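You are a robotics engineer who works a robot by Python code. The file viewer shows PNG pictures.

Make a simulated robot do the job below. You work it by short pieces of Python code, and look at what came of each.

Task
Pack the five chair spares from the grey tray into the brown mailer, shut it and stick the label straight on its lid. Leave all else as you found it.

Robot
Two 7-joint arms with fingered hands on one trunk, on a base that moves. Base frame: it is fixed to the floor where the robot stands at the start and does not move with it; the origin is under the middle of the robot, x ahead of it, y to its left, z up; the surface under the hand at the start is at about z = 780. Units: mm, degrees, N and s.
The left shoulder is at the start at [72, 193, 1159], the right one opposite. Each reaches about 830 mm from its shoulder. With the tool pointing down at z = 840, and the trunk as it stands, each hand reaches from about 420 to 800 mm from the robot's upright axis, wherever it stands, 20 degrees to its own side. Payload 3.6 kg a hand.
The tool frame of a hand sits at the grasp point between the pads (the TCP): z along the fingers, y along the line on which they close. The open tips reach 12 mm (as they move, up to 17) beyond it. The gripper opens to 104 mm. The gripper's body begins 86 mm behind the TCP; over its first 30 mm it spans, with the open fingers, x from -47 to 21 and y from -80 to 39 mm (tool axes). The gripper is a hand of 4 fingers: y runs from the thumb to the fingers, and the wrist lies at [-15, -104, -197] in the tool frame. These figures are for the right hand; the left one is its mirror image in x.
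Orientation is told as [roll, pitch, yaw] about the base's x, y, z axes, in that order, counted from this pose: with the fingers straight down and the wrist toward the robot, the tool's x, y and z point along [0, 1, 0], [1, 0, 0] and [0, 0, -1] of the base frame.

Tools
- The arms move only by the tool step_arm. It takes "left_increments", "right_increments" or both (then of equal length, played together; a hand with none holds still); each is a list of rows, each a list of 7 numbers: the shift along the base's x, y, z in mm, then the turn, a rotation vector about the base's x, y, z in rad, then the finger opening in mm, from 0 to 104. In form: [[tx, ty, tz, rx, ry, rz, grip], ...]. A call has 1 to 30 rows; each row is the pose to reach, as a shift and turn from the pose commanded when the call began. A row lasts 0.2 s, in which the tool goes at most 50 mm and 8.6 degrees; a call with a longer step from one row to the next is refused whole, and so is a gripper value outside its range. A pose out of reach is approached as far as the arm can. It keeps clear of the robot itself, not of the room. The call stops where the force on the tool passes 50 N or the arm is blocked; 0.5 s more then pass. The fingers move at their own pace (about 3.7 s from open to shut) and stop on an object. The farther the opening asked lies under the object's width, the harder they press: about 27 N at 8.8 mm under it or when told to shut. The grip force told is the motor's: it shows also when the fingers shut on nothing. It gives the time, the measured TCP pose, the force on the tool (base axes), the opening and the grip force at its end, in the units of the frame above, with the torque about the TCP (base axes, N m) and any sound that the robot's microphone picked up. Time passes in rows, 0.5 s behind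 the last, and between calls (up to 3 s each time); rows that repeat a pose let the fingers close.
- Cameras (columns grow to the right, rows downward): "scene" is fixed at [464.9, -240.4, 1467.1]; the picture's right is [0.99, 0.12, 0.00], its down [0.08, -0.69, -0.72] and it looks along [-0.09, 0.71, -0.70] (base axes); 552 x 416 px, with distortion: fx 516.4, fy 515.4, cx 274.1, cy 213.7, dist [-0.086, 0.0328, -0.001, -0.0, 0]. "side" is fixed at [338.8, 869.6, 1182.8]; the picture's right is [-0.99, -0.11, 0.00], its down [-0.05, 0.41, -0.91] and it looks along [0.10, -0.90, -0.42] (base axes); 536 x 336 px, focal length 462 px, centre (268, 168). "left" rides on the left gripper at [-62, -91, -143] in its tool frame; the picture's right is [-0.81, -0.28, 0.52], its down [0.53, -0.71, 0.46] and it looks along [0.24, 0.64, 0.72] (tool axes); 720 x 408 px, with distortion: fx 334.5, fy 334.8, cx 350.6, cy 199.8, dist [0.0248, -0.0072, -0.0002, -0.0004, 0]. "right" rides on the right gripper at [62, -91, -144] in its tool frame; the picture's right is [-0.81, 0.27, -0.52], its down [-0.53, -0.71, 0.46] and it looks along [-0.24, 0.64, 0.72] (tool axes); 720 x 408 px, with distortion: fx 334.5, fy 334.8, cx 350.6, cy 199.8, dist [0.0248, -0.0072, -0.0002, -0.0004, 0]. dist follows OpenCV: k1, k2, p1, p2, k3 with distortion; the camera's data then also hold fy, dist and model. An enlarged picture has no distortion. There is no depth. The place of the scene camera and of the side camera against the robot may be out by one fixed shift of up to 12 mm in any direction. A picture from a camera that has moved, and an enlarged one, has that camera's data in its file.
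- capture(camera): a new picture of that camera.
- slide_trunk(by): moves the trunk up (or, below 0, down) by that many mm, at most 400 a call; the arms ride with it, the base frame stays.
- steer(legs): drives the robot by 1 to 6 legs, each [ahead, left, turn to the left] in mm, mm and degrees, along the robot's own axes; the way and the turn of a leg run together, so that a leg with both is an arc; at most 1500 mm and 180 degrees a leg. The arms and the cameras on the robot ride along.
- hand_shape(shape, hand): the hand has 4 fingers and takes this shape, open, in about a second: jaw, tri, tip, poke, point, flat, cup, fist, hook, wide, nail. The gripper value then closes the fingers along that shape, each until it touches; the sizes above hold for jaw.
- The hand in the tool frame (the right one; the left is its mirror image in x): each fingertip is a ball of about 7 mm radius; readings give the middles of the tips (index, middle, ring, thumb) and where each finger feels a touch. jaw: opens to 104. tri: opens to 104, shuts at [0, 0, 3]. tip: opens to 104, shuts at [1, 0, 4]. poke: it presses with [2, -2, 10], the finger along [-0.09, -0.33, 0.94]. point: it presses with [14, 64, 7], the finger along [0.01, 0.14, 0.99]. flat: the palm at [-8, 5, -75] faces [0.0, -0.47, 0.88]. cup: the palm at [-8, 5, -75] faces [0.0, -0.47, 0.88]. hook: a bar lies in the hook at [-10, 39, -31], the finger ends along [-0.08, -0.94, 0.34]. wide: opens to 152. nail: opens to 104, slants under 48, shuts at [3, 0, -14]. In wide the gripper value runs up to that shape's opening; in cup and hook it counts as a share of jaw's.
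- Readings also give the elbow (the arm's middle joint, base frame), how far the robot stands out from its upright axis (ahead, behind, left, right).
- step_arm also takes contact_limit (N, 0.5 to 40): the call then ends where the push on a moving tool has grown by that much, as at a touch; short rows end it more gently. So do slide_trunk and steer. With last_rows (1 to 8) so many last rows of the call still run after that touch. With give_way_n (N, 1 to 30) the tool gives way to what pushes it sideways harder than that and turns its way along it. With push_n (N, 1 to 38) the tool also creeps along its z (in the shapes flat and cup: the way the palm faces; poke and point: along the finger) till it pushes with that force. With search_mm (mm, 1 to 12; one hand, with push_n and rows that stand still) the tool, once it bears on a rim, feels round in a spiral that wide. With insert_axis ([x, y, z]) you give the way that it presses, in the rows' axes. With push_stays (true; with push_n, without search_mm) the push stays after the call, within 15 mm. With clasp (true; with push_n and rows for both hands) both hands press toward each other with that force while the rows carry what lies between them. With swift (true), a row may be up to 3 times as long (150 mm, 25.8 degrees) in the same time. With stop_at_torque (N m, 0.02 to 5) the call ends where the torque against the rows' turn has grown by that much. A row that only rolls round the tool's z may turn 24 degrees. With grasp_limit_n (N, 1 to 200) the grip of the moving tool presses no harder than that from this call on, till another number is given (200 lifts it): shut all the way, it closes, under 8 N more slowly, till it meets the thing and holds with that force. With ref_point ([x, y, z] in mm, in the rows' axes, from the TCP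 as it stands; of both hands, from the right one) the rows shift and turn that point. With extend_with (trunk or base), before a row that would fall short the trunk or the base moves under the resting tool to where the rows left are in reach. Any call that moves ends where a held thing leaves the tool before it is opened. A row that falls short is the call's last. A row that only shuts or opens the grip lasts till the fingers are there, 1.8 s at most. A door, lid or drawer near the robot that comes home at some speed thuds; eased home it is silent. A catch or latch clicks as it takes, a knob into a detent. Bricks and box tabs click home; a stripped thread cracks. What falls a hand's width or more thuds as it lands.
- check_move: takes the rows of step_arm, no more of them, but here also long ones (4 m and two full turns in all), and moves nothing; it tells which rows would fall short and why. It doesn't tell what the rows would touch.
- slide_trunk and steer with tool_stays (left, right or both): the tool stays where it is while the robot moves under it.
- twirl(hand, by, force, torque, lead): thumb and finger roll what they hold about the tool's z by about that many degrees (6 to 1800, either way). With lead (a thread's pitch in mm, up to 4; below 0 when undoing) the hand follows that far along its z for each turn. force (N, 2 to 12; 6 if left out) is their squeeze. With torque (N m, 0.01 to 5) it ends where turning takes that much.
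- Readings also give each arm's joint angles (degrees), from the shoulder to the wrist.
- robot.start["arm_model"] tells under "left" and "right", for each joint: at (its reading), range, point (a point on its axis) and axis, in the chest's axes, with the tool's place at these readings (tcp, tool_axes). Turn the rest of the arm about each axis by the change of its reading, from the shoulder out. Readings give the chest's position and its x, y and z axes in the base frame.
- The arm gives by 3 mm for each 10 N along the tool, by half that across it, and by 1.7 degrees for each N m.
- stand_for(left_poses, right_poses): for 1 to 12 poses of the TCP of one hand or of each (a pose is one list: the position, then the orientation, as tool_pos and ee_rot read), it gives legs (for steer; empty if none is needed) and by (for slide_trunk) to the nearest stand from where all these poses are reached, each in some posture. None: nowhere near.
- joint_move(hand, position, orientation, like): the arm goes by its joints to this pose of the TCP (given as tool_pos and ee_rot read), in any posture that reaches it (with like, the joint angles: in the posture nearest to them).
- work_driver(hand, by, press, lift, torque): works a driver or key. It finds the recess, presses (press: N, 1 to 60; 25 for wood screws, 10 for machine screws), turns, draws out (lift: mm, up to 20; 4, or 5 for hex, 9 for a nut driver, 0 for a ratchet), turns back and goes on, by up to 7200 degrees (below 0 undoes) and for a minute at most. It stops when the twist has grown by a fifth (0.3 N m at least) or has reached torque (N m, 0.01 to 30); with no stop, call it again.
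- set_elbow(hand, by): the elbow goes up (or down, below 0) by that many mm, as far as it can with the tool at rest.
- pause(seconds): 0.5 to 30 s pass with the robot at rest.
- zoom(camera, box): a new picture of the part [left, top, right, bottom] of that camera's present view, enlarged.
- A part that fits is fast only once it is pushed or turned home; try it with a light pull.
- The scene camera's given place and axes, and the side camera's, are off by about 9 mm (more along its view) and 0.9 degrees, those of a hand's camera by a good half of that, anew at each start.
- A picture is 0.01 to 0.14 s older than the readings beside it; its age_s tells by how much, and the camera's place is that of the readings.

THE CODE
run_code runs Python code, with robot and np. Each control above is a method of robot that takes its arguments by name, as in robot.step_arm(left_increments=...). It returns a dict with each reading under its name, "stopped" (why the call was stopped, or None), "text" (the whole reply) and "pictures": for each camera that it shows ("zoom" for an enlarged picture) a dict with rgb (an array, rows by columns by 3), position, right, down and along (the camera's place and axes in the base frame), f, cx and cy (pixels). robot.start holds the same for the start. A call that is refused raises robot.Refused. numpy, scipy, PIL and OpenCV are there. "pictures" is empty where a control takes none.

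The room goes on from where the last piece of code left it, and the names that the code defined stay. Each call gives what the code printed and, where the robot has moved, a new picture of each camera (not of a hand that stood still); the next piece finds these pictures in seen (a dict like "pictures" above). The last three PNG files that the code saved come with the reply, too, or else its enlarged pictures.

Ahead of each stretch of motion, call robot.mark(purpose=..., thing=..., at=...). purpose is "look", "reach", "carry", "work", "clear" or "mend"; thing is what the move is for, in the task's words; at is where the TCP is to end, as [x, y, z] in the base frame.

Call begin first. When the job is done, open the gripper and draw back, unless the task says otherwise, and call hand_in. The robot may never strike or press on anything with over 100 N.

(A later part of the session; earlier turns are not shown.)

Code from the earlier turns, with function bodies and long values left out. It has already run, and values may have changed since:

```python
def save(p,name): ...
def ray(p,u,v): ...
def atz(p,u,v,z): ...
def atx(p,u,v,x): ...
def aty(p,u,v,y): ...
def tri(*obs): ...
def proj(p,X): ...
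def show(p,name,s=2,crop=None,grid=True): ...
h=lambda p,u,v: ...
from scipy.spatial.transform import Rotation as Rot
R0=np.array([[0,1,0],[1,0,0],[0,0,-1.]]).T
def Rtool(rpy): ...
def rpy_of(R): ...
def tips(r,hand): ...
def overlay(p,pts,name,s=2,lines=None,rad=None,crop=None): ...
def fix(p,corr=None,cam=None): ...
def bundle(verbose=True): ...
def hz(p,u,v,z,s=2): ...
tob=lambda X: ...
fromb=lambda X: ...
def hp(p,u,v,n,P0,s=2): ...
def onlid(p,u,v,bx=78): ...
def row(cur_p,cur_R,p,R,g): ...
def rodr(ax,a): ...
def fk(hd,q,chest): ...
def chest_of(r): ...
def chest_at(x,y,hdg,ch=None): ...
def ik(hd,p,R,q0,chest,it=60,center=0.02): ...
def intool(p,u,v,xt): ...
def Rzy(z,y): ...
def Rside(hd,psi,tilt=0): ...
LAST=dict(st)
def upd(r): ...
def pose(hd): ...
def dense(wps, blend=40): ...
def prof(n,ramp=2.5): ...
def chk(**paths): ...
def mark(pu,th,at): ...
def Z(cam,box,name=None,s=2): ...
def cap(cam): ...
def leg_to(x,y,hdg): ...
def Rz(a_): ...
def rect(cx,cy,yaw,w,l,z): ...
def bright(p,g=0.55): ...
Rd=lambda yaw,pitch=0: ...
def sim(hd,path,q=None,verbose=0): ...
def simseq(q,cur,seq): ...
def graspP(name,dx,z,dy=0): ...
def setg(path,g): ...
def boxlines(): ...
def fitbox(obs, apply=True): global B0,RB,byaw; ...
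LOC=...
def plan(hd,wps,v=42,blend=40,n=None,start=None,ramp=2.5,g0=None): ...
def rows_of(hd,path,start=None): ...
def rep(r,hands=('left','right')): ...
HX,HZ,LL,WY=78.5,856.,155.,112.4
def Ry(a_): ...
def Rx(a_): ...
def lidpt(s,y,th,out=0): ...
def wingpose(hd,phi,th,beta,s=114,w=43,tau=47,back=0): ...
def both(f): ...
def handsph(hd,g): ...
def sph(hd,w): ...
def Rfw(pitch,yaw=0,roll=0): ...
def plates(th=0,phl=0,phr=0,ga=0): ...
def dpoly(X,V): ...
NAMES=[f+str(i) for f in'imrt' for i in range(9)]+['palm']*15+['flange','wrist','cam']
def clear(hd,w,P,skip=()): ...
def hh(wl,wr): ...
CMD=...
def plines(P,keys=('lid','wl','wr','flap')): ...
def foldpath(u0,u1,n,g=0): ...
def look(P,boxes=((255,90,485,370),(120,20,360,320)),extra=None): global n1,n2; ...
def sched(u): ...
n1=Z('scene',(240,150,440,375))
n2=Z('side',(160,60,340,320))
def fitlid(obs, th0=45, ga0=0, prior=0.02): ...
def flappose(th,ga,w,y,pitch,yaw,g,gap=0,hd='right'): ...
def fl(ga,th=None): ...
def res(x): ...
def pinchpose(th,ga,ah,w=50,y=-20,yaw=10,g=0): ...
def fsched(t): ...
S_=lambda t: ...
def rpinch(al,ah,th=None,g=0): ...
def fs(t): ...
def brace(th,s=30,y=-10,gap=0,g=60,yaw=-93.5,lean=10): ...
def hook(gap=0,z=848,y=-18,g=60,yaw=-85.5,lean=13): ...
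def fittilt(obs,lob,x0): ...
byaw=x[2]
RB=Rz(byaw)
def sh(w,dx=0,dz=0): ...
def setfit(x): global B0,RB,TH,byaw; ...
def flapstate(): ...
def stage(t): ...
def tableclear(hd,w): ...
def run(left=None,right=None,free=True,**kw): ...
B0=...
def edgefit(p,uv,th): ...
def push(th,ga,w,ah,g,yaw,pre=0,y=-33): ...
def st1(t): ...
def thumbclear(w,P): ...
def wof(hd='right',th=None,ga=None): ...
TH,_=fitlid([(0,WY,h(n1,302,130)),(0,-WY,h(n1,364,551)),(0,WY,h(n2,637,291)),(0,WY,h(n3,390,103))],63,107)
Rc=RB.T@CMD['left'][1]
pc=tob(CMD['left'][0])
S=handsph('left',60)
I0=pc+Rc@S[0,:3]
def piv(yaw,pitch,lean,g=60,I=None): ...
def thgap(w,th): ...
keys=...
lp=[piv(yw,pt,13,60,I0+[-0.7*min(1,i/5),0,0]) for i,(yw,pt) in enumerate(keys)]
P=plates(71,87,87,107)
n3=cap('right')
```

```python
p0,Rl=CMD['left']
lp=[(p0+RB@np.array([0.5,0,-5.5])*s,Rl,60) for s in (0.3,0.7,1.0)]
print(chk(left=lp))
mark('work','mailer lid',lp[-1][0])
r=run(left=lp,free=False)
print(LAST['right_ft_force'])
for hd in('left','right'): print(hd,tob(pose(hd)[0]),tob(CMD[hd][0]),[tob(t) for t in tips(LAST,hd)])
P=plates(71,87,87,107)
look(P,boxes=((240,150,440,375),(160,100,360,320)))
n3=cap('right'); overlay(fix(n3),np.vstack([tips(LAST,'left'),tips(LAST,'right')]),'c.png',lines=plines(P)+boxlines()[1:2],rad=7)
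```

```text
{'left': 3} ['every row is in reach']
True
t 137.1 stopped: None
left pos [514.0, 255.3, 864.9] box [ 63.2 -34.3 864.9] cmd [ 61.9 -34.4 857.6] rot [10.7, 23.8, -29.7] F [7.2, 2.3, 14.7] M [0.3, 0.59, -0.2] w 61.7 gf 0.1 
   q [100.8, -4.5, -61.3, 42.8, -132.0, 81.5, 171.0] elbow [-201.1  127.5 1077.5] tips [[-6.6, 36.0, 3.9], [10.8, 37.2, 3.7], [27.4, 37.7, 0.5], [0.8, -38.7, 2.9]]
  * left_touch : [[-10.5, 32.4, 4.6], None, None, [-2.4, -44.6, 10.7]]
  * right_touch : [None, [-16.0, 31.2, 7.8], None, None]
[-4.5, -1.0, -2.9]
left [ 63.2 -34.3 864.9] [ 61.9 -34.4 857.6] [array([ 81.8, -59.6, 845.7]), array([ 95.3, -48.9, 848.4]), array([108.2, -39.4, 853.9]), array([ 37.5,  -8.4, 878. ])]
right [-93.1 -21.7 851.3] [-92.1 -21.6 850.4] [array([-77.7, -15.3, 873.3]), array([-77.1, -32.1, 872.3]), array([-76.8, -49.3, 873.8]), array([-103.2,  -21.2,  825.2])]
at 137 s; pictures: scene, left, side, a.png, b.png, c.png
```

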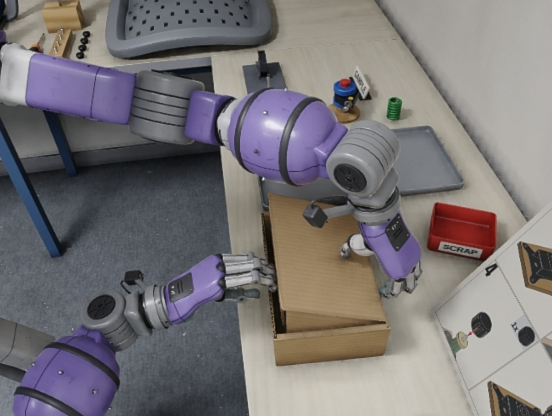

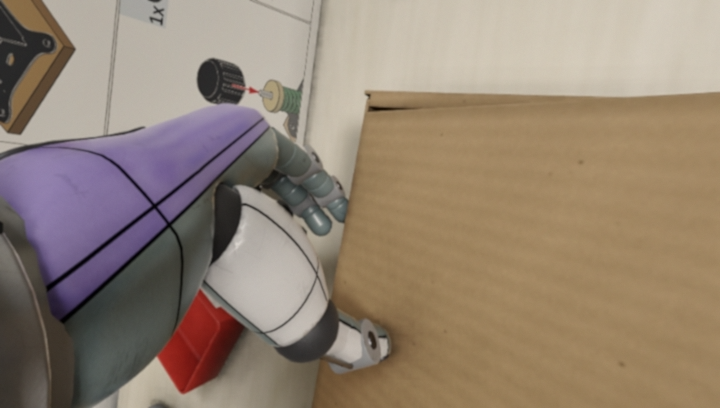

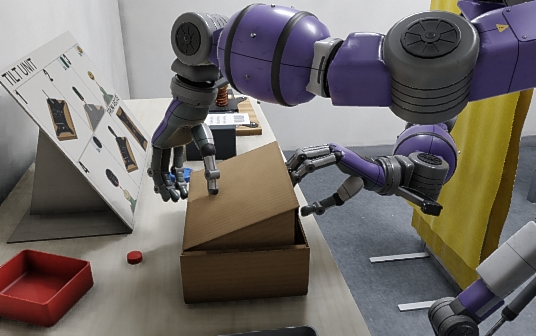

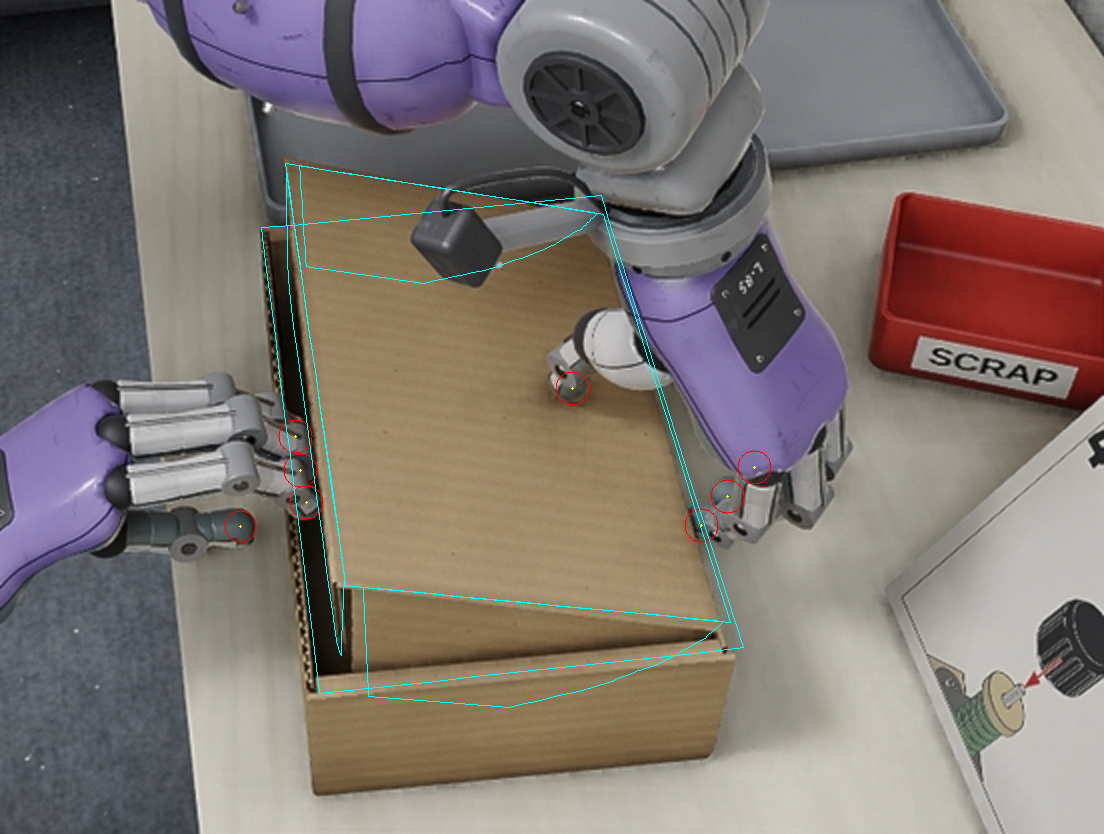

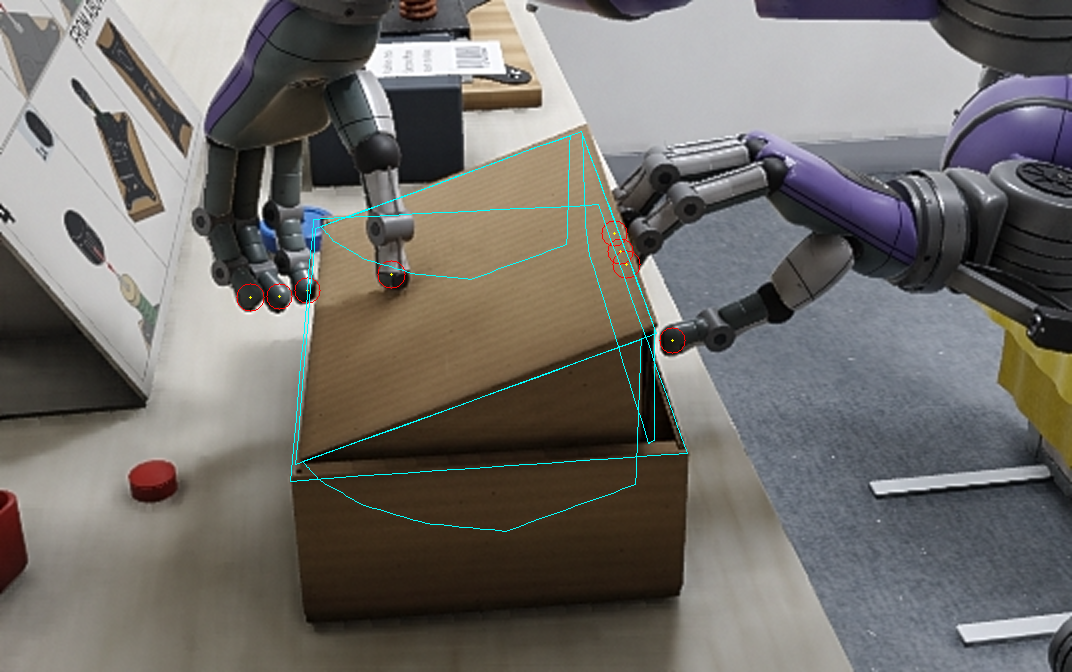

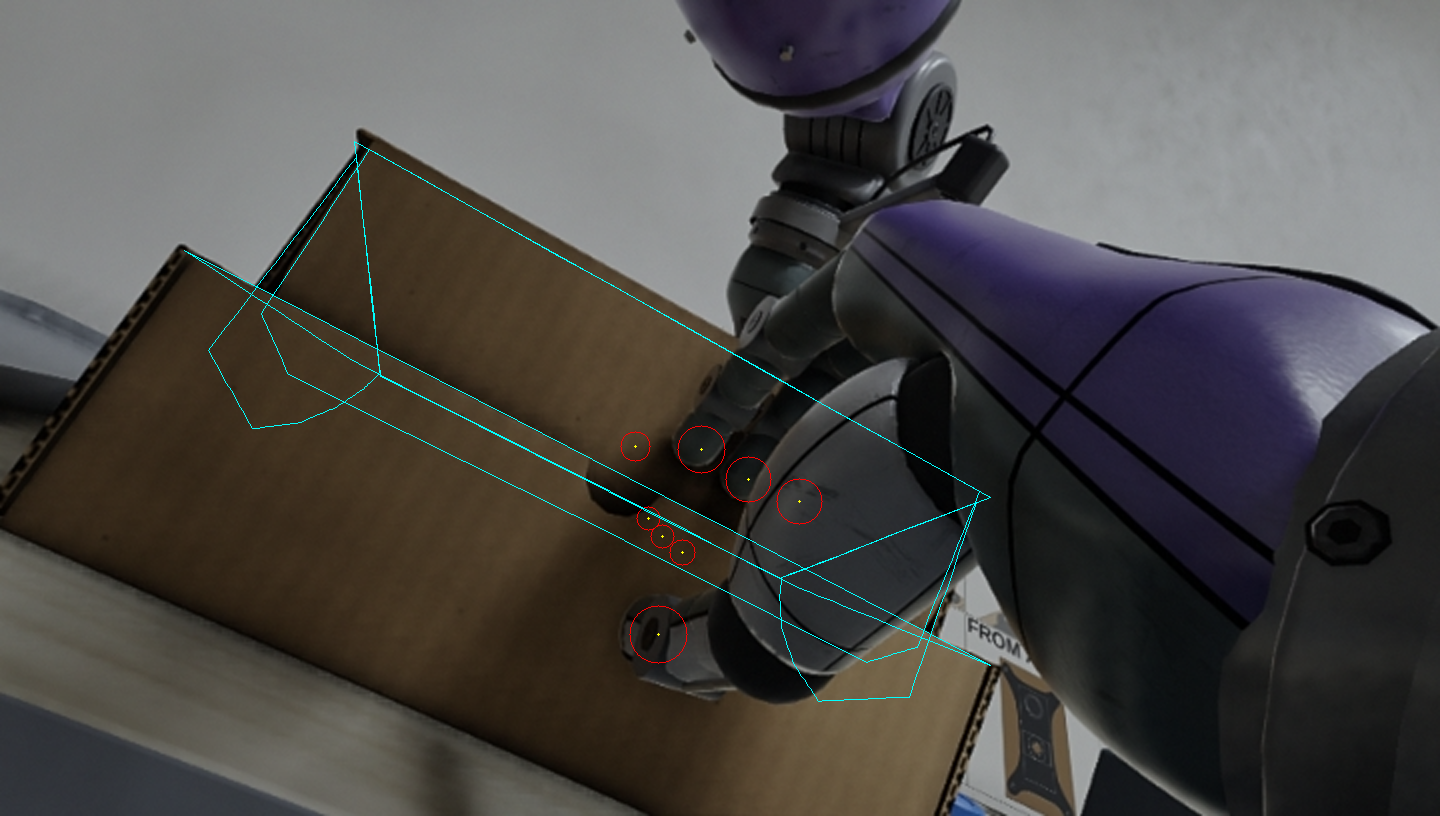

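```python
obs=[(LOC['FRt'],h(n1,307,694)),(LOC['FRb'],h(n1,315,795)),(LOC['BRb'],h(n1,710,756)),(LOC['BRt'],h(n1,734,654)),
     (LOC['FLt'],h(n2,686,452)),(LOC['BLt'],h(n2,290,479)),(LOC['FLb'],h(n2,680,594)),(LOC['BLb'],h(n2,306,621))]
x=fittilt(obs,[(WY,h(n1,287,160)),(-WY,h(n1,336,584)),(WY,h(n2,654,327))],[B0[0],B0[1],byaw,0,70])
setfit(x)
def press(th,s,y,ah,g,yaw,gap=0):
    R=Ry(-ah)@R0@Ry(yaw);n=Ry(-th)[:,0];C=lidpt(s,y,th);S=handsph('right',g);Xs=S[:,:3]@R.T;idx=[0,1,2,3,9,10,11,12,18,19,20,21]
    p=C-Xs[9];dmin=((p+Xs[idx]-C)@n-S[idx,3]-1.5).min()
    return fromb(p+n*(gap-dmin)),RB@R,g
def attip(x,y,z,ah,yaw=7,g=40):
    R=Ry(-ah)@R0@Ry(yaw);return fromb(np.array([x,y,z])-R@handsph('right',g)[9,:3]),RB@R,g
P=plates(TH,87,87,101.5)
print([tob(t) for t in tips(LAST,'right')])
rp=[attip(-81,-30,873,61),attip(-90,-27,882,57),attip(-91,-21,899,51),attip(-84,-13,918,45,6),attip(-69,-6,929,39,5),attip(-54,-1,926,36,4),press(TH,137,0,35,40,4,3),press(TH+2,137,0,35,40,4,0)]
prev=(*CMD['right'],40)
for w in rp:
    m=((prev[0]+w[0])/2,w[1],40);prev=w
    print(tob(w[0]),clear('right',w,P),clear('right',m,P)[0],thumbclear(w,P),hh((*CMD['left'],60),w))
for th in(75,80,85,90,93):
    w=press(th,137,0,35,40,4,0);print(th,tob(w[0]),clear('right',w,plates(th,87,87,180-th-3),skip=('lid',)))
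print(chk(right=rp))
```

```text
[443.  272.1  12.6   0.1  70.1] [ 0.5 -0.3 -0.1 -0.  -0.3  0.5  0.6  0.7  0.4  0.3  0.9 -0.7 -0.7  0.6
 -0.3  0.3 -0.4 -0.2  0.4 -0.3  0.3  0.3]
from start [-16.6  -0.8   0. ]
[array([-75.6, -15. , 873.3]), array([-74.8, -31.8, 872.3]), array([-74.1, -49. , 873.8]), array([-101. ,  -21.2,  825.2])]
[-98.5 -19.6 852.3] [(-0.6, 'flap', 'm0'), (9.2, 'front', 'm0')] (-5.1, 'flap', 'm0') [27.6, 21.5] (105, 't1', 'm0')
[-108.9  -16.6  862.6] [(9.6, 'flap', 'm0'), (17.3, 'lid', 'm3')] (3.7, 'flap', 'm0') [35.8, 33.7] (107, 'cam', 'm6')
[-111.9  -10.6  881.7] [(13.1, 'flap', 'm0'), (15.2, 'lid', 'm1')] (10.2, 'flap', 'm0') [42.4, 39.3] (95, 'cam', 'm6')
[-106.4   -2.5  902.8] [(10.1, 'flap', 'm0'), (10.1, 'lid', 'm0')] (10.1, 'flap', 'm0') [42.8, 42.8] (79, 'cam', 'm6')
[-92.8   4.6 916.1] [(11.2, 'flap', 'm0'), (11.2, 'lid', 'm0')] (7.0, 'flap', 'm0') [33.7, 43.7] (63, 'cam', 'r6')
[-78.3   9.7 914.2] [(11.6, 'lid', 'm0'), (12.7, 'flap', 'm0')] (10.1, 'flap', 'm0') [20.3, 35.4] (57, 'cam', 'r6')
[-70.7  10.7 902.6] [(3.0, 'lid', 'm0'), (11.5, 'flap', 't0')] (7.1, 'lid', 'm0') [11.5, 22.1] (57, 'cam', 'palm')
[-73.6  10.7 895.4] [(-4.8, 'lid', 'm0'), (7.2, 'flap', 'i1')] (-0.9, 'lid', 'm0') [13.3, 17.5] (61, 'cam', 'palm')
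75 [-76.   10.7 888.8] [(10.4, 'flap', 'r0'), (14.6, 'front', 't0')]
80 [-79.4  10.7 877.3] [(10.6, 'flap', 'r0'), (13.1, 'front', 't0')]
85 [-81.7  10.7 865.6] [(10.7, 'flap', 'i0'), (15.1, 'front', 't0')]
90 [-83.   10.7 853.6] [(10.9, 'flap', 'i0'), (13.1, 'front', 'i0')]
93 [-83.3  10.7 846.5] [(10.0, 'front', 'r0'), (10.9, 'flap', 'i0')]
{'right': 8} ['every row is in reach']
True
at 137 s; pictures: scene, side
```

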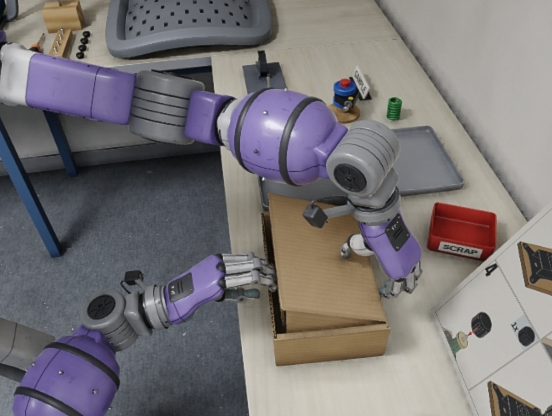

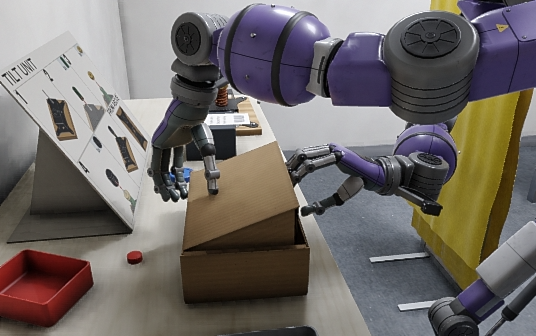

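```python
rp=rp[:7]+[press(th,137,0,35,40,4,0) for th in(71.5,74,76.5,79,81,82.7,84,85)]
p0,Rl=CMD['left']
lp=[(p0+RB@np.array([2.0,0,1.0])*s,Rl,60) for s in (0.5,1,1,1,1,1,1)]
wl=brace(90,35,0,65,30,-86,10)
lp+=plan('left',[(lp[-1][0]+RB@np.array([5,0,32]),Rl,58),wl],n=8,start=lp[-1][:2],g0=60,blend=25,ramp=2.5)
for a,b in zip(lp,rp): print(tob(a[0]),round(a[2]),tob(b[0]),hh(a,b))
ok=chk(left=lp,right=rp);print(ok)
if ok:
    mark('work','mailer lid',rp[-1][0])
    r=run(left=lp,right=rp,free=False)
    P=plates(85,87,87,95)
    look(P,boxes=((240,150,440,375),(160,100,360,320)))
```

```text
[ 65.3 -31.9 858.1] 60 [-98.5 -19.6 852.3] (106, 't1', 'm0')
[ 66.3 -31.9 858.6] 60 [-108.9  -16.6  862.6] (109, 'cam', 'm6')
[ 66.3 -31.9 858.6] 60 [-111.9  -10.6  881.7] (97, 'cam', 'm6')
[ 66.3 -31.9 858.6] 60 [-106.4   -2.5  902.8] (81, 'cam', 'm6')
[ 66.3 -31.9 858.6] 60 [-92.8   4.6 916.1] (65, 'cam', 'r6')
[ 66.3 -31.9 858.6] 60 [-78.3   9.7 914.2] (59, 'cam', 'r6')
[ 66.3 -31.9 858.6] 60 [-70.7  10.7 902.6] (59, 'cam', 'palm')
[ 68.  -31.9 869.9] 59 [-73.1  10.7 896.7] (69, 'cam', 'palm')
[ 70.  -30.4 892.5] 57 [-75.2  10.7 891.1] (75, 't2', 'm3')
[ 65.  -24.3 901.3] 51 [-77.1  10.7 885.4] (76, 't2', 'm3')
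[ 60.  -18.2 910. ] 46 [-78.8  10.7 879.6] (79, 't2', 'm3')
[ 55.  -12.  918.7] 40 [-79.9  10.7 875. ] (82, 't5', 'm6')
[ 50.   -5.9 927.4] 34 [-80.8  10.7 871. ] (86, 't0', 'm3')
[ 47.   -2.2 932.6] 31 [-81.3  10.7 867.9] (87, 'i0', 'm4')
[ 46.   -1.  934.3] 30 [-81.7  10.7 865.6] (87, 'i0', 'm5')
{'left': 15, 'right': 15} ['every row is in reach']
True
Traceback (most recent call last):
  File "code81", line 10, in <module>
    r=run(left=lp,right=rp,free=False)
  File "code67", line 5, in run
    r=robot.step_arm(**{hd+'_increments':rows_of(hd,p) for hd,p in paths.items()},**kw); upd(r)
Refused: row 10 steps farther than a row can; nothing moved
at 137 s; pictures: scene, side
```

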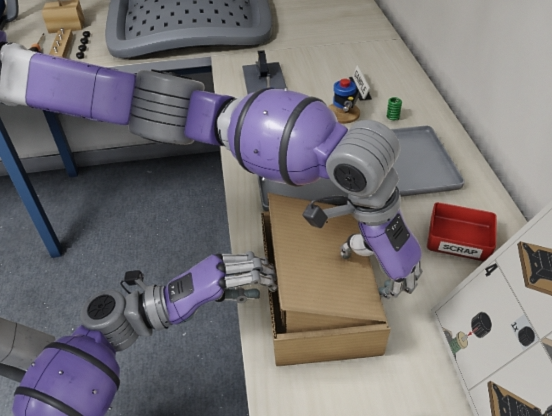

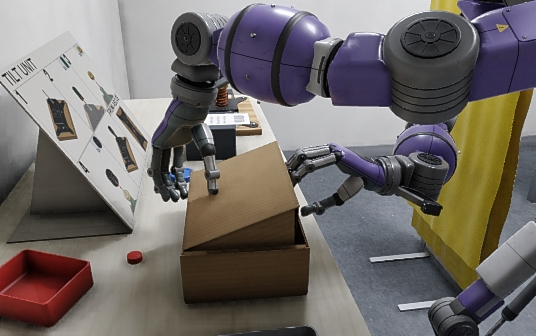

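```python
lp=lp[:7]+[lp[6]]
lp+=plan('left',[(lp[-1][0]+RB@np.array([5,0,32]),Rl,58),wl],n=11,start=lp[-1][:2],g0=60,blend=25,ramp=2.5)
rp=rp[:7]+[press(th,137,0,35,40,4,0) for th in(71.5,73.6,75.4,77,78.5,80,81.4,82.7,83.9,85,85.7,86)]
def steps(hd,p):
    q=[(*CMD[hd],0)]+list(p)
    return round(max(np.linalg.norm(np.array(a[0])-b[0]) for a,b in zip(q,q[1:])),1),round(max(np.degrees(Rot.from_matrix(a[1]@b[1].T).magnitude()) for a,b in zip(q,q[1:])),1)
print(steps('left',lp),steps('right',rp),min(hh(a,b) for a,b in zip(lp,rp)))
ok=chk(left=lp,right=rp);print(ok)
if ok:
    mark('work','mailer lid',rp[-1][0])
    r=run(left=lp,right=rp,free=False)
    P=plates(86,87,87,95)
    look(P,boxes=((240,150,440,375),(160,100,360,320)))
```

```text
(np.float64(19.9), np.float64(6.5)) (np.float64(23.3), np.float64(6.1)) (59, 'cam', 'palm')
{'left': 19, 'right': 19} ['every row is in reach']
True
t 141.4 stopped: None
left pos [487.3, 282.7, 935.4] box [ 45.5   0.8 935.4] cmd [ 46.   -1.  934.3] rot [10.4, -0.7, -73.4] F [0.7, -0.2, -0.7] M [0.01, 0.0, 0.0] w 29.9 gf 0.0 
   q [95.6, 18.8, -52.3, 70.8, -99.7, 76.2, 128.3] elbow [-218.9  251.9 1054.4] tips [[-5.5, 20.3, 3.0], [11.7, 21.6, 2.9], [28.1, 22.9, -0.2], [0.4, -18.7, 1.6]]
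right pos [360.1, 263.8, 862.4] box [-82.8  10.  862.4] cmd [-82.   10.7 863.2] rot [3.7, -35.1, 13.1] F [0.3, -0.8, 2.9] M [-0.04, -0.07, -0.05] w 41.3 gf 0.1 
   q [39.3, 10.5, -53.1, 120.6, -42.1, -73.0, 55.9] elbow [-408.5 -255.8  855.9] tips [[5.8, 26.7, 4.1], [-9.4, 27.5, 4.8], [-28.0, 27.4, 0.1], [0.2, -27.8, 3.4]]
  * right_touch : [None, [-14.8, 26.0, 12.3], None, None]
at 141 s; pictures: scene, right, left, side, a.png, b.png
```

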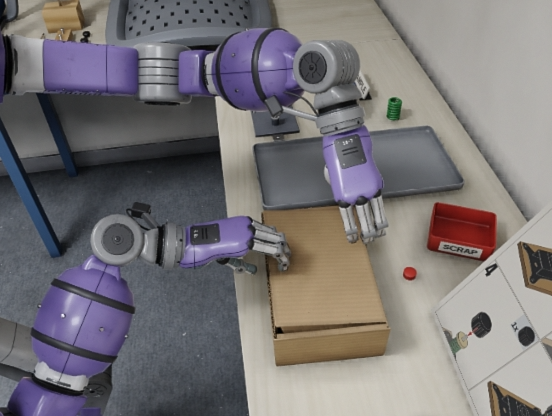

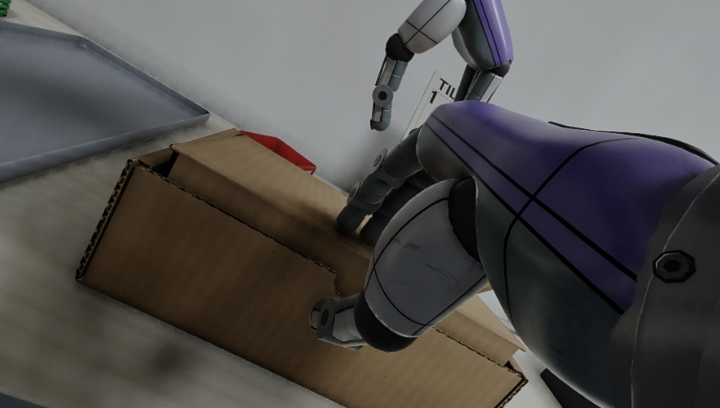

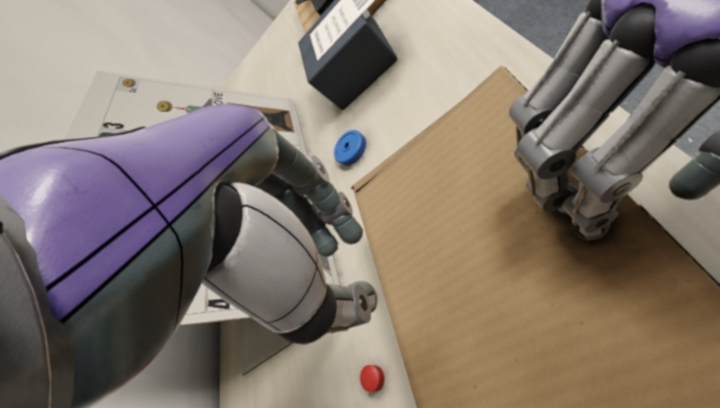

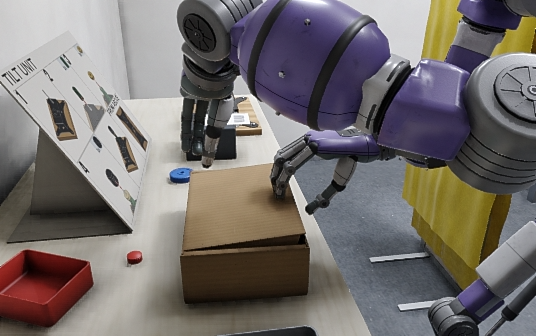

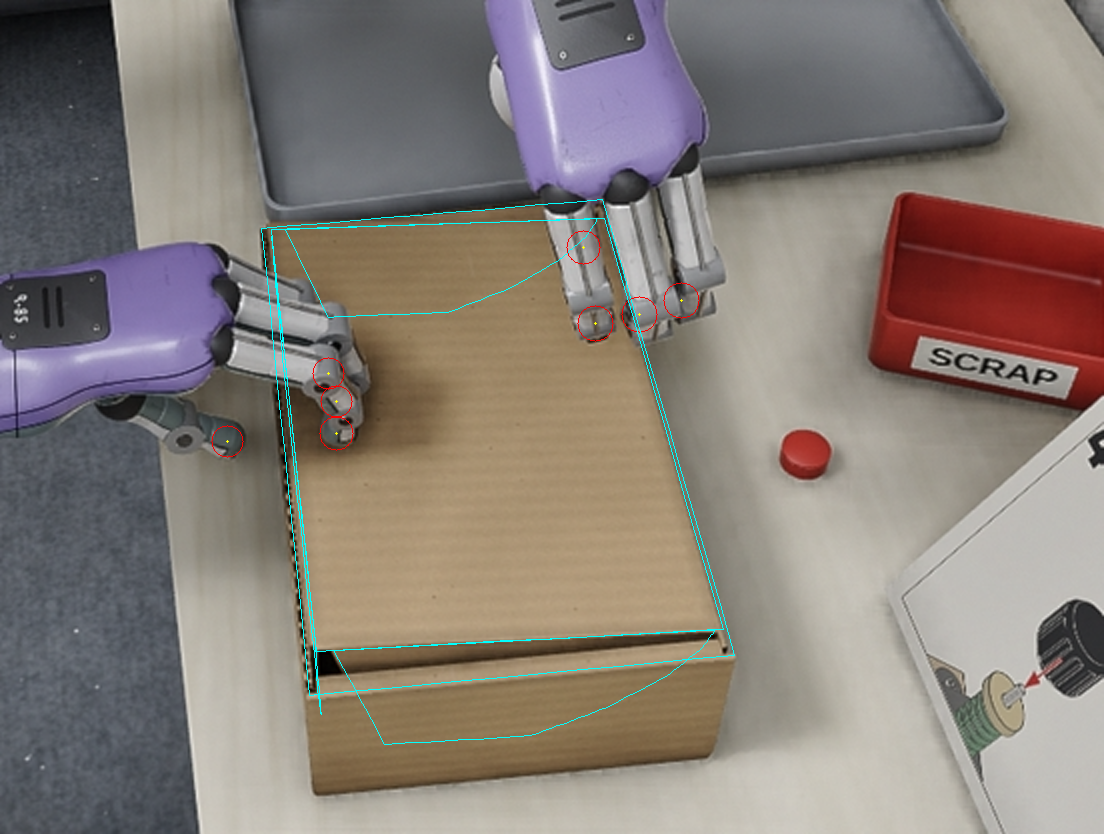

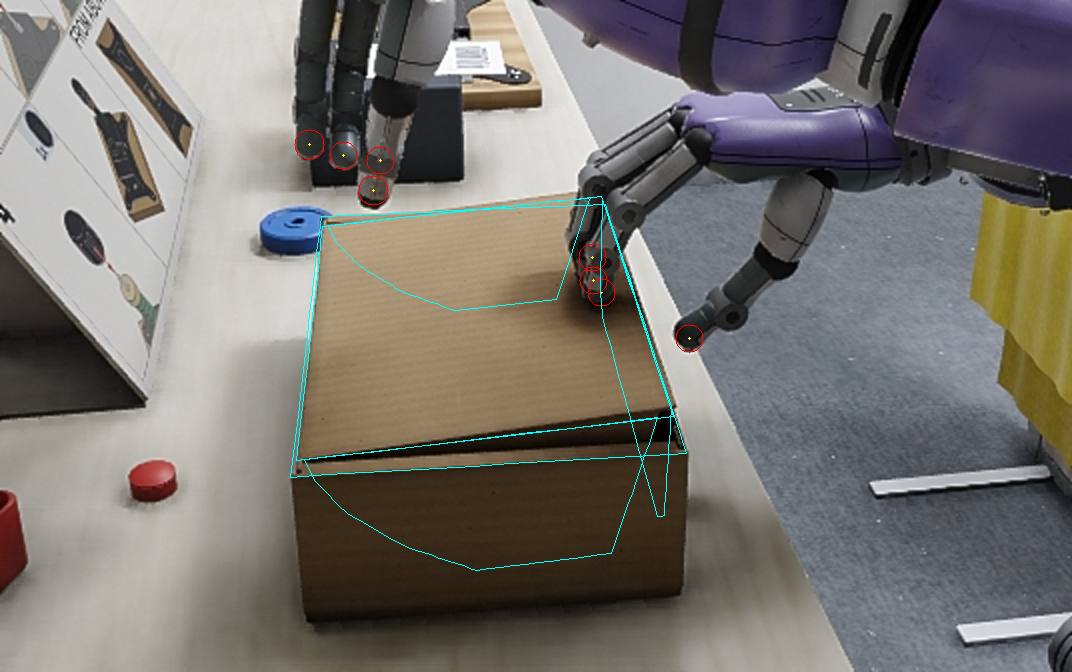

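```python
p0,Rr=CMD['right']
rp=[(p0+np.array([0,0,-d]),Rr,40) for d in(4,8,11,14,16.5,19,21)]
mark('work','mailer lid',p0+np.array([0,0,-16]))
r=run(right=rp,free=False,contact_limit=10)
print(r['text'][:1500])
print([tob(t) for t in tips(LAST,'right')])
P=plates(90,87,87,95)
n1=Z('scene',(240,190,420,375),'a.png');n2=Z('side',(160,140,340,320),'b.png')
```

```text
t 143.1 stopped: None
right pos [360.5, 262.7, 846.8] box [-82.6   8.8 846.8] cmd [-82.   10.7 842.2] rot [3.7, -35.6, 13.1] F [-1.5, -1.8, 8.0] M [-0.06, -0.21, -0.05] w 41.4 gf 0.1 
   q [37.8, 11.1, -53.4, 118.2, -44.3, -70.1, 58.7] elbow [-417.  -257.9  854.6] tips [[5.8, 26.7, 4.1], [-11.0, 26.4, 3.8], [-28.0, 27.4, 0.1], [0.2, -27.8, 3.4]]
  * right_touch : [None, [-14.3, 25.6, 11.0], None, None]
t: 143.1
left_tool_pos: [486.8, 282.4, 935.7]
left_ee_rot: [10.4, -0.6, -73.4]
left_ft_force: [-0.7, 0.8, 0.4]
left_moment: [0.01, -0.02, 0.01]
left_gripper_width: 30.7
left_grasp_force: 0.1
left_shape: jaw
left_fingertips: [[-5.8, 22.0, 3.3], [10.8, 22.3, 4.6], [28.1, 22.9, -0.2], [-0.2, -22.9, 2.9]]
left_joint angles: [95.6, 18.8, -52.3, 70.8, -99.8, 76.2, 128.4]
left_elbow: [173.0, 468.4, 1057.1]
right_tool_pos: [360.5, 262.7, 846.8]
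right_ee_rot: [3.7, -35.6, 13.1]
right_ft_force: [-1.5, -1.8, 8.0]
right_moment: [-0.06, -0.21, -0.05]
right_gripper_width: 41.4
right_grasp_force: 0.1
right_shape: jaw
right_fingertips: [[5.8, 26.7, 4.1], [-11.0, 26.4, 3.8], [-28.0, 27.4, 0.1], [0.2, -27.8, 3.4]]
right_touch: [-, [-14.3, 25.6, 11.0], -, -]
right_joint angles: [37.8, 11.1, -53.4, 118.2, -44.3, -70.1, 58.7]
right_elbow: [92.0, -70.3, 854.6]
right joints allow a turn about the tool's z of: [50.0, -310.0]
trunk travel left (down, up): [-392.0, 144.0]
robot x, y, heading: [-100.7, 113.8, 15.0]
stands out: [648.0, 260.0, 350.0, 302.0]
chest position: [-49.3, 129.6, 1169.4]
chest axes: [[0.8462, 0.227, -0.4821], [-0.259, 0.9659, 0.0001], [0.4657, 0.1248, 0.8761]]
[array([-58.8,  15.1, 859.3]), array([-58.4,  -1.7, 858.5]), array([-58.9, -18.9, 861.2]), array([-103.2,    9. ,  827.9])]
at 143 s; pictures: scene, right, side, a.png, b.png
```

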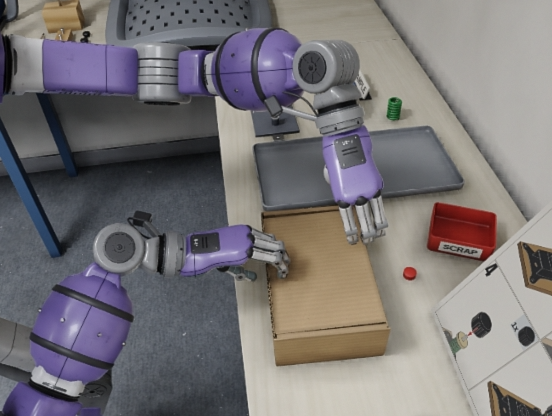

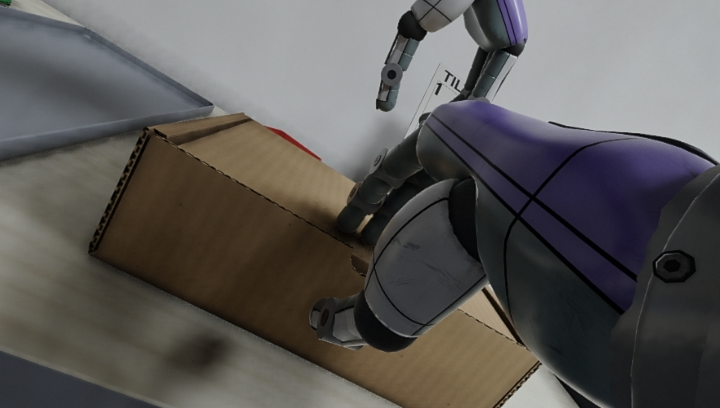

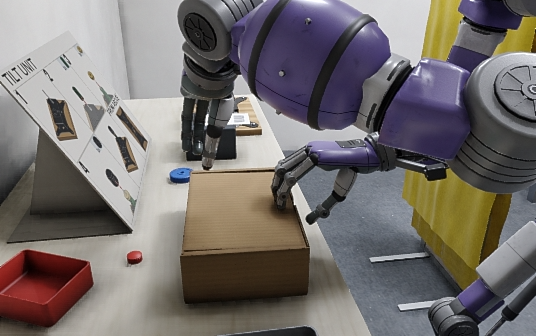

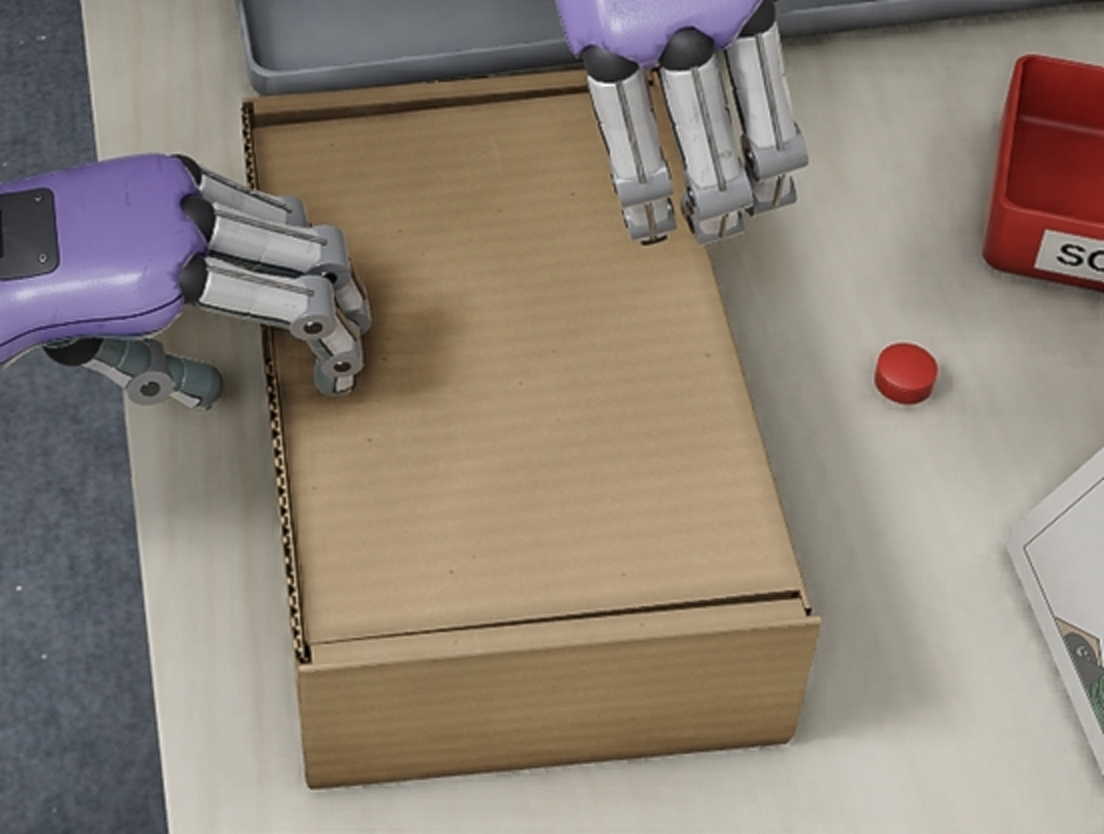

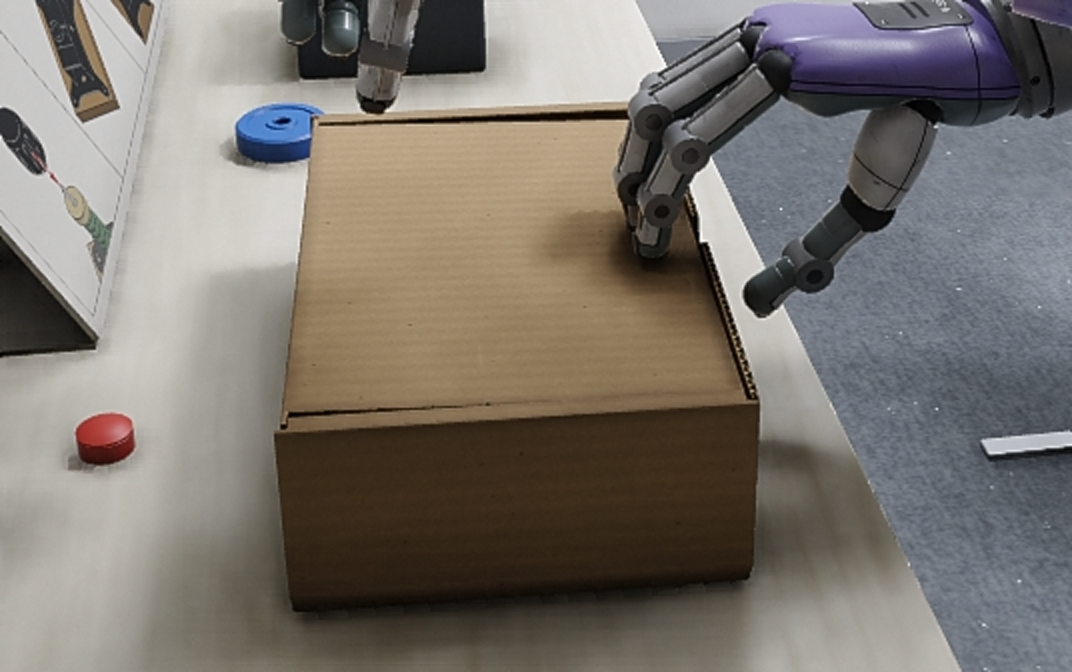

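```python
LC=np.array([[482.2,-88.8,854.5],[498.3,-164,854.5],[610.6,-139.5,854.5],[594,-65,854.5]])
m1=Z('side',(195,90,275,150));overlay(fix(m1),LC,'a.png',lines=[list(LC)+[LC[0]]],rad=1)
m2=Z('left',(280,0,440,115));overlay(fix(m2),LC,'b.png',lines=[list(LC)+[LC[0]]],rad=1)
for g in(0,10,20,30): print(g,handsph('right',g)[[0,1,2,3,9,18,27,28,29,30,31,32]])
```

```text
0 [[  6.    6.8   3.5   7.5]
 [  6.   11.2  -1.3   7.8]
 [  6.   15.5  -6.1   8.2]
 [  6.   20.  -11.    8.5]
 [-11.    6.3   4.    7.5]
 [-28.    6.    0.    7.5]
 [ -0.   -9.5   3.3   8.5]
 [ -0.  -14.3  -4.3   8.7]
 [ -0.  -19.1 -11.8   8.8]
 [ -0.  -24.  -19.7   9. ]
 [ -0.  -28.3 -29.9  10.3]
 [ -0.  -32.6 -40.1  11.6]]
10 [[  6.   11.7   3.5   7.5]
 [  6.   15.5  -1.3   7.8]
 [  6.   19.2  -6.1   8.2]
 [  6.   23.1 -11.    8.5]
 [-11.   11.4   4.    7.5]
 [-28.   11.2   0.    7.5]
 [ -0.  -14.3   3.2   8.5]
 [ -0.  -18.5  -4.3   8.7]
 [ -0.  -22.6 -11.7   8.8]
 [ -0.  -26.9 -19.4   9. ]
 [ -0.  -30.3 -29.6  10.3]
 [ -0.  -33.8 -39.9  11.6]]
20 [[  6.   16.6   3.6   7.5]
 [  6.   19.8  -1.2   7.8]
 [  6.   22.9  -6.    8.2]
 [  6.   26.2 -11.    8.5]
 [-11.   16.5   4.    7.5]
 [-28.   16.4   0.    7.5]
 [ -0.  -19.1   3.1   8.5]
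 [ -0.  -22.6  -4.3   8.7]
 [ -0.  -26.1 -11.6   8.8]
 [ -0.  -29.8 -19.2   9. ]
 [ -0.  -32.4 -29.4  10.3]
 [ -0.  -35.  -39.6  11.6]]
30 [[  6.   21.6   3.6   7.5]
 [  6.   24.1  -1.2   7.8]
 [  6.   26.6  -6.    8.2]
 [  6.   29.2 -11.    8.5]
 [-11.   21.5   4.    7.5]
 [-28.   21.6   0.    7.5]
 [ -0.  -23.9   2.9   8.5]
 [ -0.  -26.8  -4.3   8.7]
 [ -0.  -29.7 -11.5   8.8]
 [ -0.  -32.7 -18.9   9. ]
 [ -0.  -34.5 -29.1  10.3]
 [ -0.  -36.3 -39.4  11.6]]
at 143 s; pictures: a.png, b.png
```

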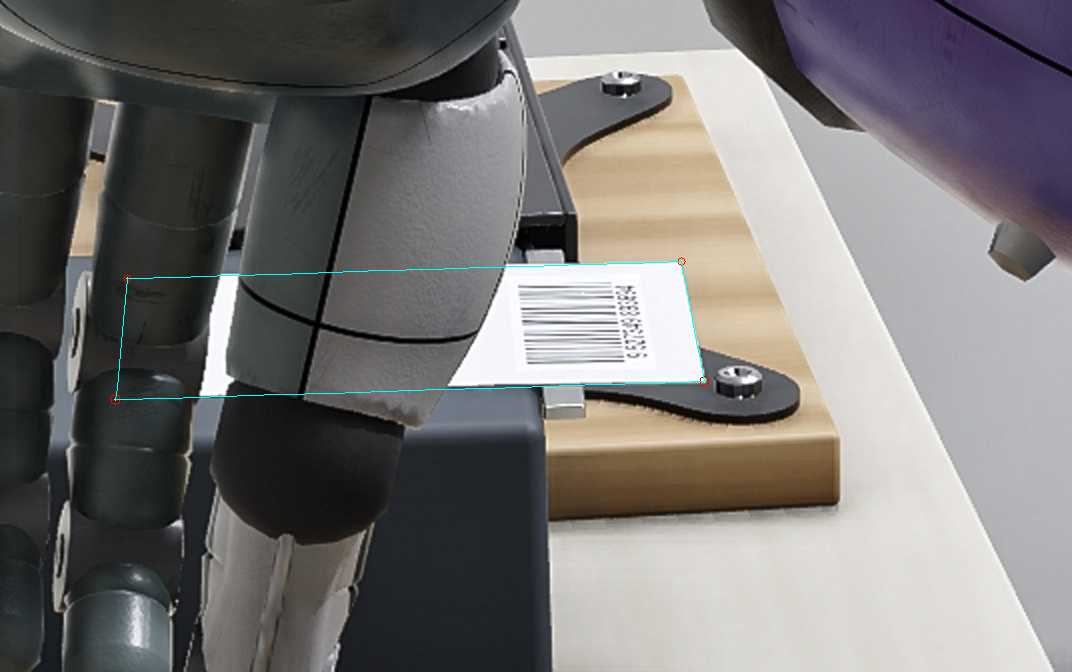

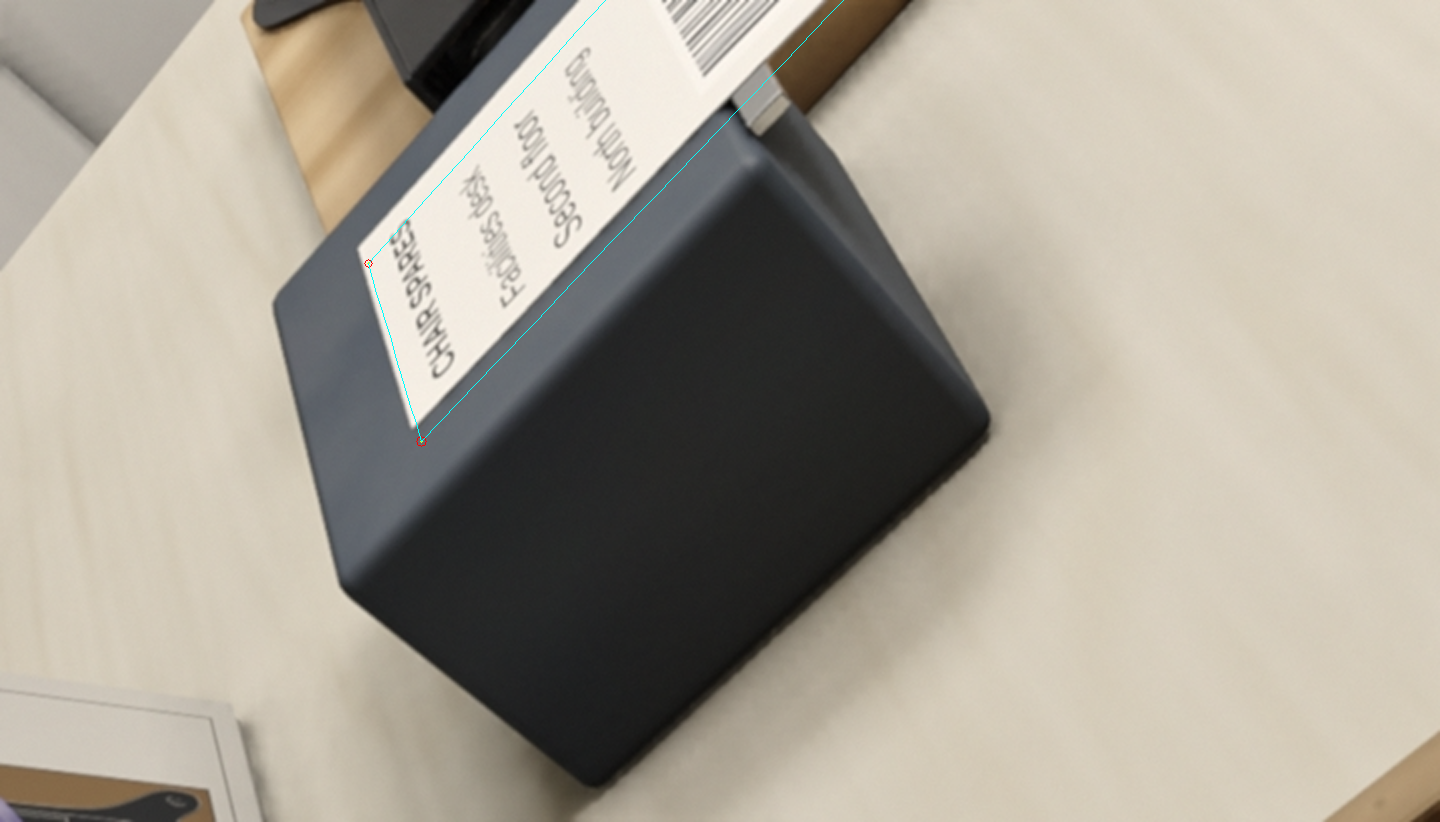

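```python
LE=(LC[0]+LC[1])/2;lyaw=12.1;RL=Rz(lyaw)
def labpose(d,dz=0,ah=90,g=28,y=3):
    return LE+RL@np.array([d,y,dz]),RL@Ry(-ah)@R0,g
p0,Rr=CMD['right']
pre=labpose(-35)
rp=plan('right',[(p0+RB@np.array([-4,0,32]),Rr,40),(fromb([-125,-150,885]),RB@Ry(-55)@R0,34),pre],v=42,blend=30)
print(steps('right',rp),chk(right=rp))
P=plates(90,87,87,95)
for w in rp: print(tob(w[0]),clear('right',w,P,skip=('table',))[0],tableclear('right',w))
print(tableclear('right',labpose(8)))
q,_,_=sim('right',rp+[labpose(-10),labpose(8)],None,2)
print(chk(right=rp+[labpose(-10),labpose(8),labpose(8,30),labpose(0,60)]))
```

```text
{'right': 14} ['every row is in reach']
(np.float64(38.8), np.float64(5.4)) True
[-83.   10.7 849.9] (-3.8, 'lid', 'm0') (42.6, 't0')
[-86.3   7.3 869.8] (16.3, 'lid', 'm0') (62.4, 't0')
[-94.9 -25.8 876.6] (24.6, 'lid', 'm0') (68.1, 't0')
[-104.   -63.5  879.2] (29.1, 'flap', 'm0') (69.5, 't0')
[-113.2 -101.2  881.7] (35.9, 'lid', 'm0') (71.2, 't0')
[-121.1 -138.9  883.7] (44.3, 'front', 'i0') (73.0, 't0')
[-119.6 -176.6  881.7] (61.3, 'front', 'i0') (70.1, 't0')
[-112.  -214.4  877. ] (87.9, 'front', 'i0') (64.7, 't0')
[-104.4 -252.3  872.3] (120.5, 'front', 'i0') (59.4, 't2')
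[ -96.8 -290.1  867.6] (155.6, 'front', 'i0') (52.1, 't3')
[ -89.2 -327.9  862.9] (191.9, 'front', 'i0') (44.2, 't4')
[ -81.6 -365.7  858.3] (217.4, 'front', 'cam') (34.5, 't5')
[ -77.  -388.4  855.4] (229.7, 'front', 'cam') (28.0, 't6')
[ -75.5 -395.9  854.5] (234.3, 'front', 'cam') (25.6, 't6')
(23.4, 't6')
    [-83.  11. 850.] [ 38.  10. -53. 118. -44. -71.  58.] 0 elbow [-418. -255.  855.] wrist [-281.  -18.  950.]
    [-95. -26. 877.] [ 35.  16. -52. 127. -47. -71.  58.] 0 elbow [-433. -287.  857.] wrist [-300.  -51.  961.]
    [-113. -101.  882.] [ 25.  31. -48. 133. -59. -63.  71.] 0 elbow [-477. -364.  880.] wrist [-330. -120.  932.]
    [-120. -177.  882.] [ 16.  44. -41. 131. -76. -57.  94.] 0 elbow [-508. -427.  923.] wrist [-343. -191.  895.]
    [-104. -252.  872.] [ 13.  52. -37. 119. -94. -60. 123.] 0 elbow [-508. -461.  956.] wrist [-326. -267.  843.]
    [ -89. -328.  863.] [  16.   55.  -37.  101. -107.  -70.  146.] 0 elbow [-494. -471.  967.] wrist [-301. -342.  793.]
    [ -77. -388.  855.] [  24.   54.  -41.   83. -112.  -81.  162.] 0 elbow [-470. -465.  961.] wrist [-276. -402.  755.]
    [ -50. -396.  854.] [  32.   53.  -46.   76. -111.  -81.  164.] 0 elbow [-445. -458.  956.] wrist [-248. -410.  750.]
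    [ -32. -396.  854.] [  36.   52.  -49.   73. -110.  -81.  165.] 0 elbow [-431. -454.  954.] wrist [-230. -410.  750.]
{'right': 18} ['every row is in reach']
True
at 143 s; pictures: scene, side
```

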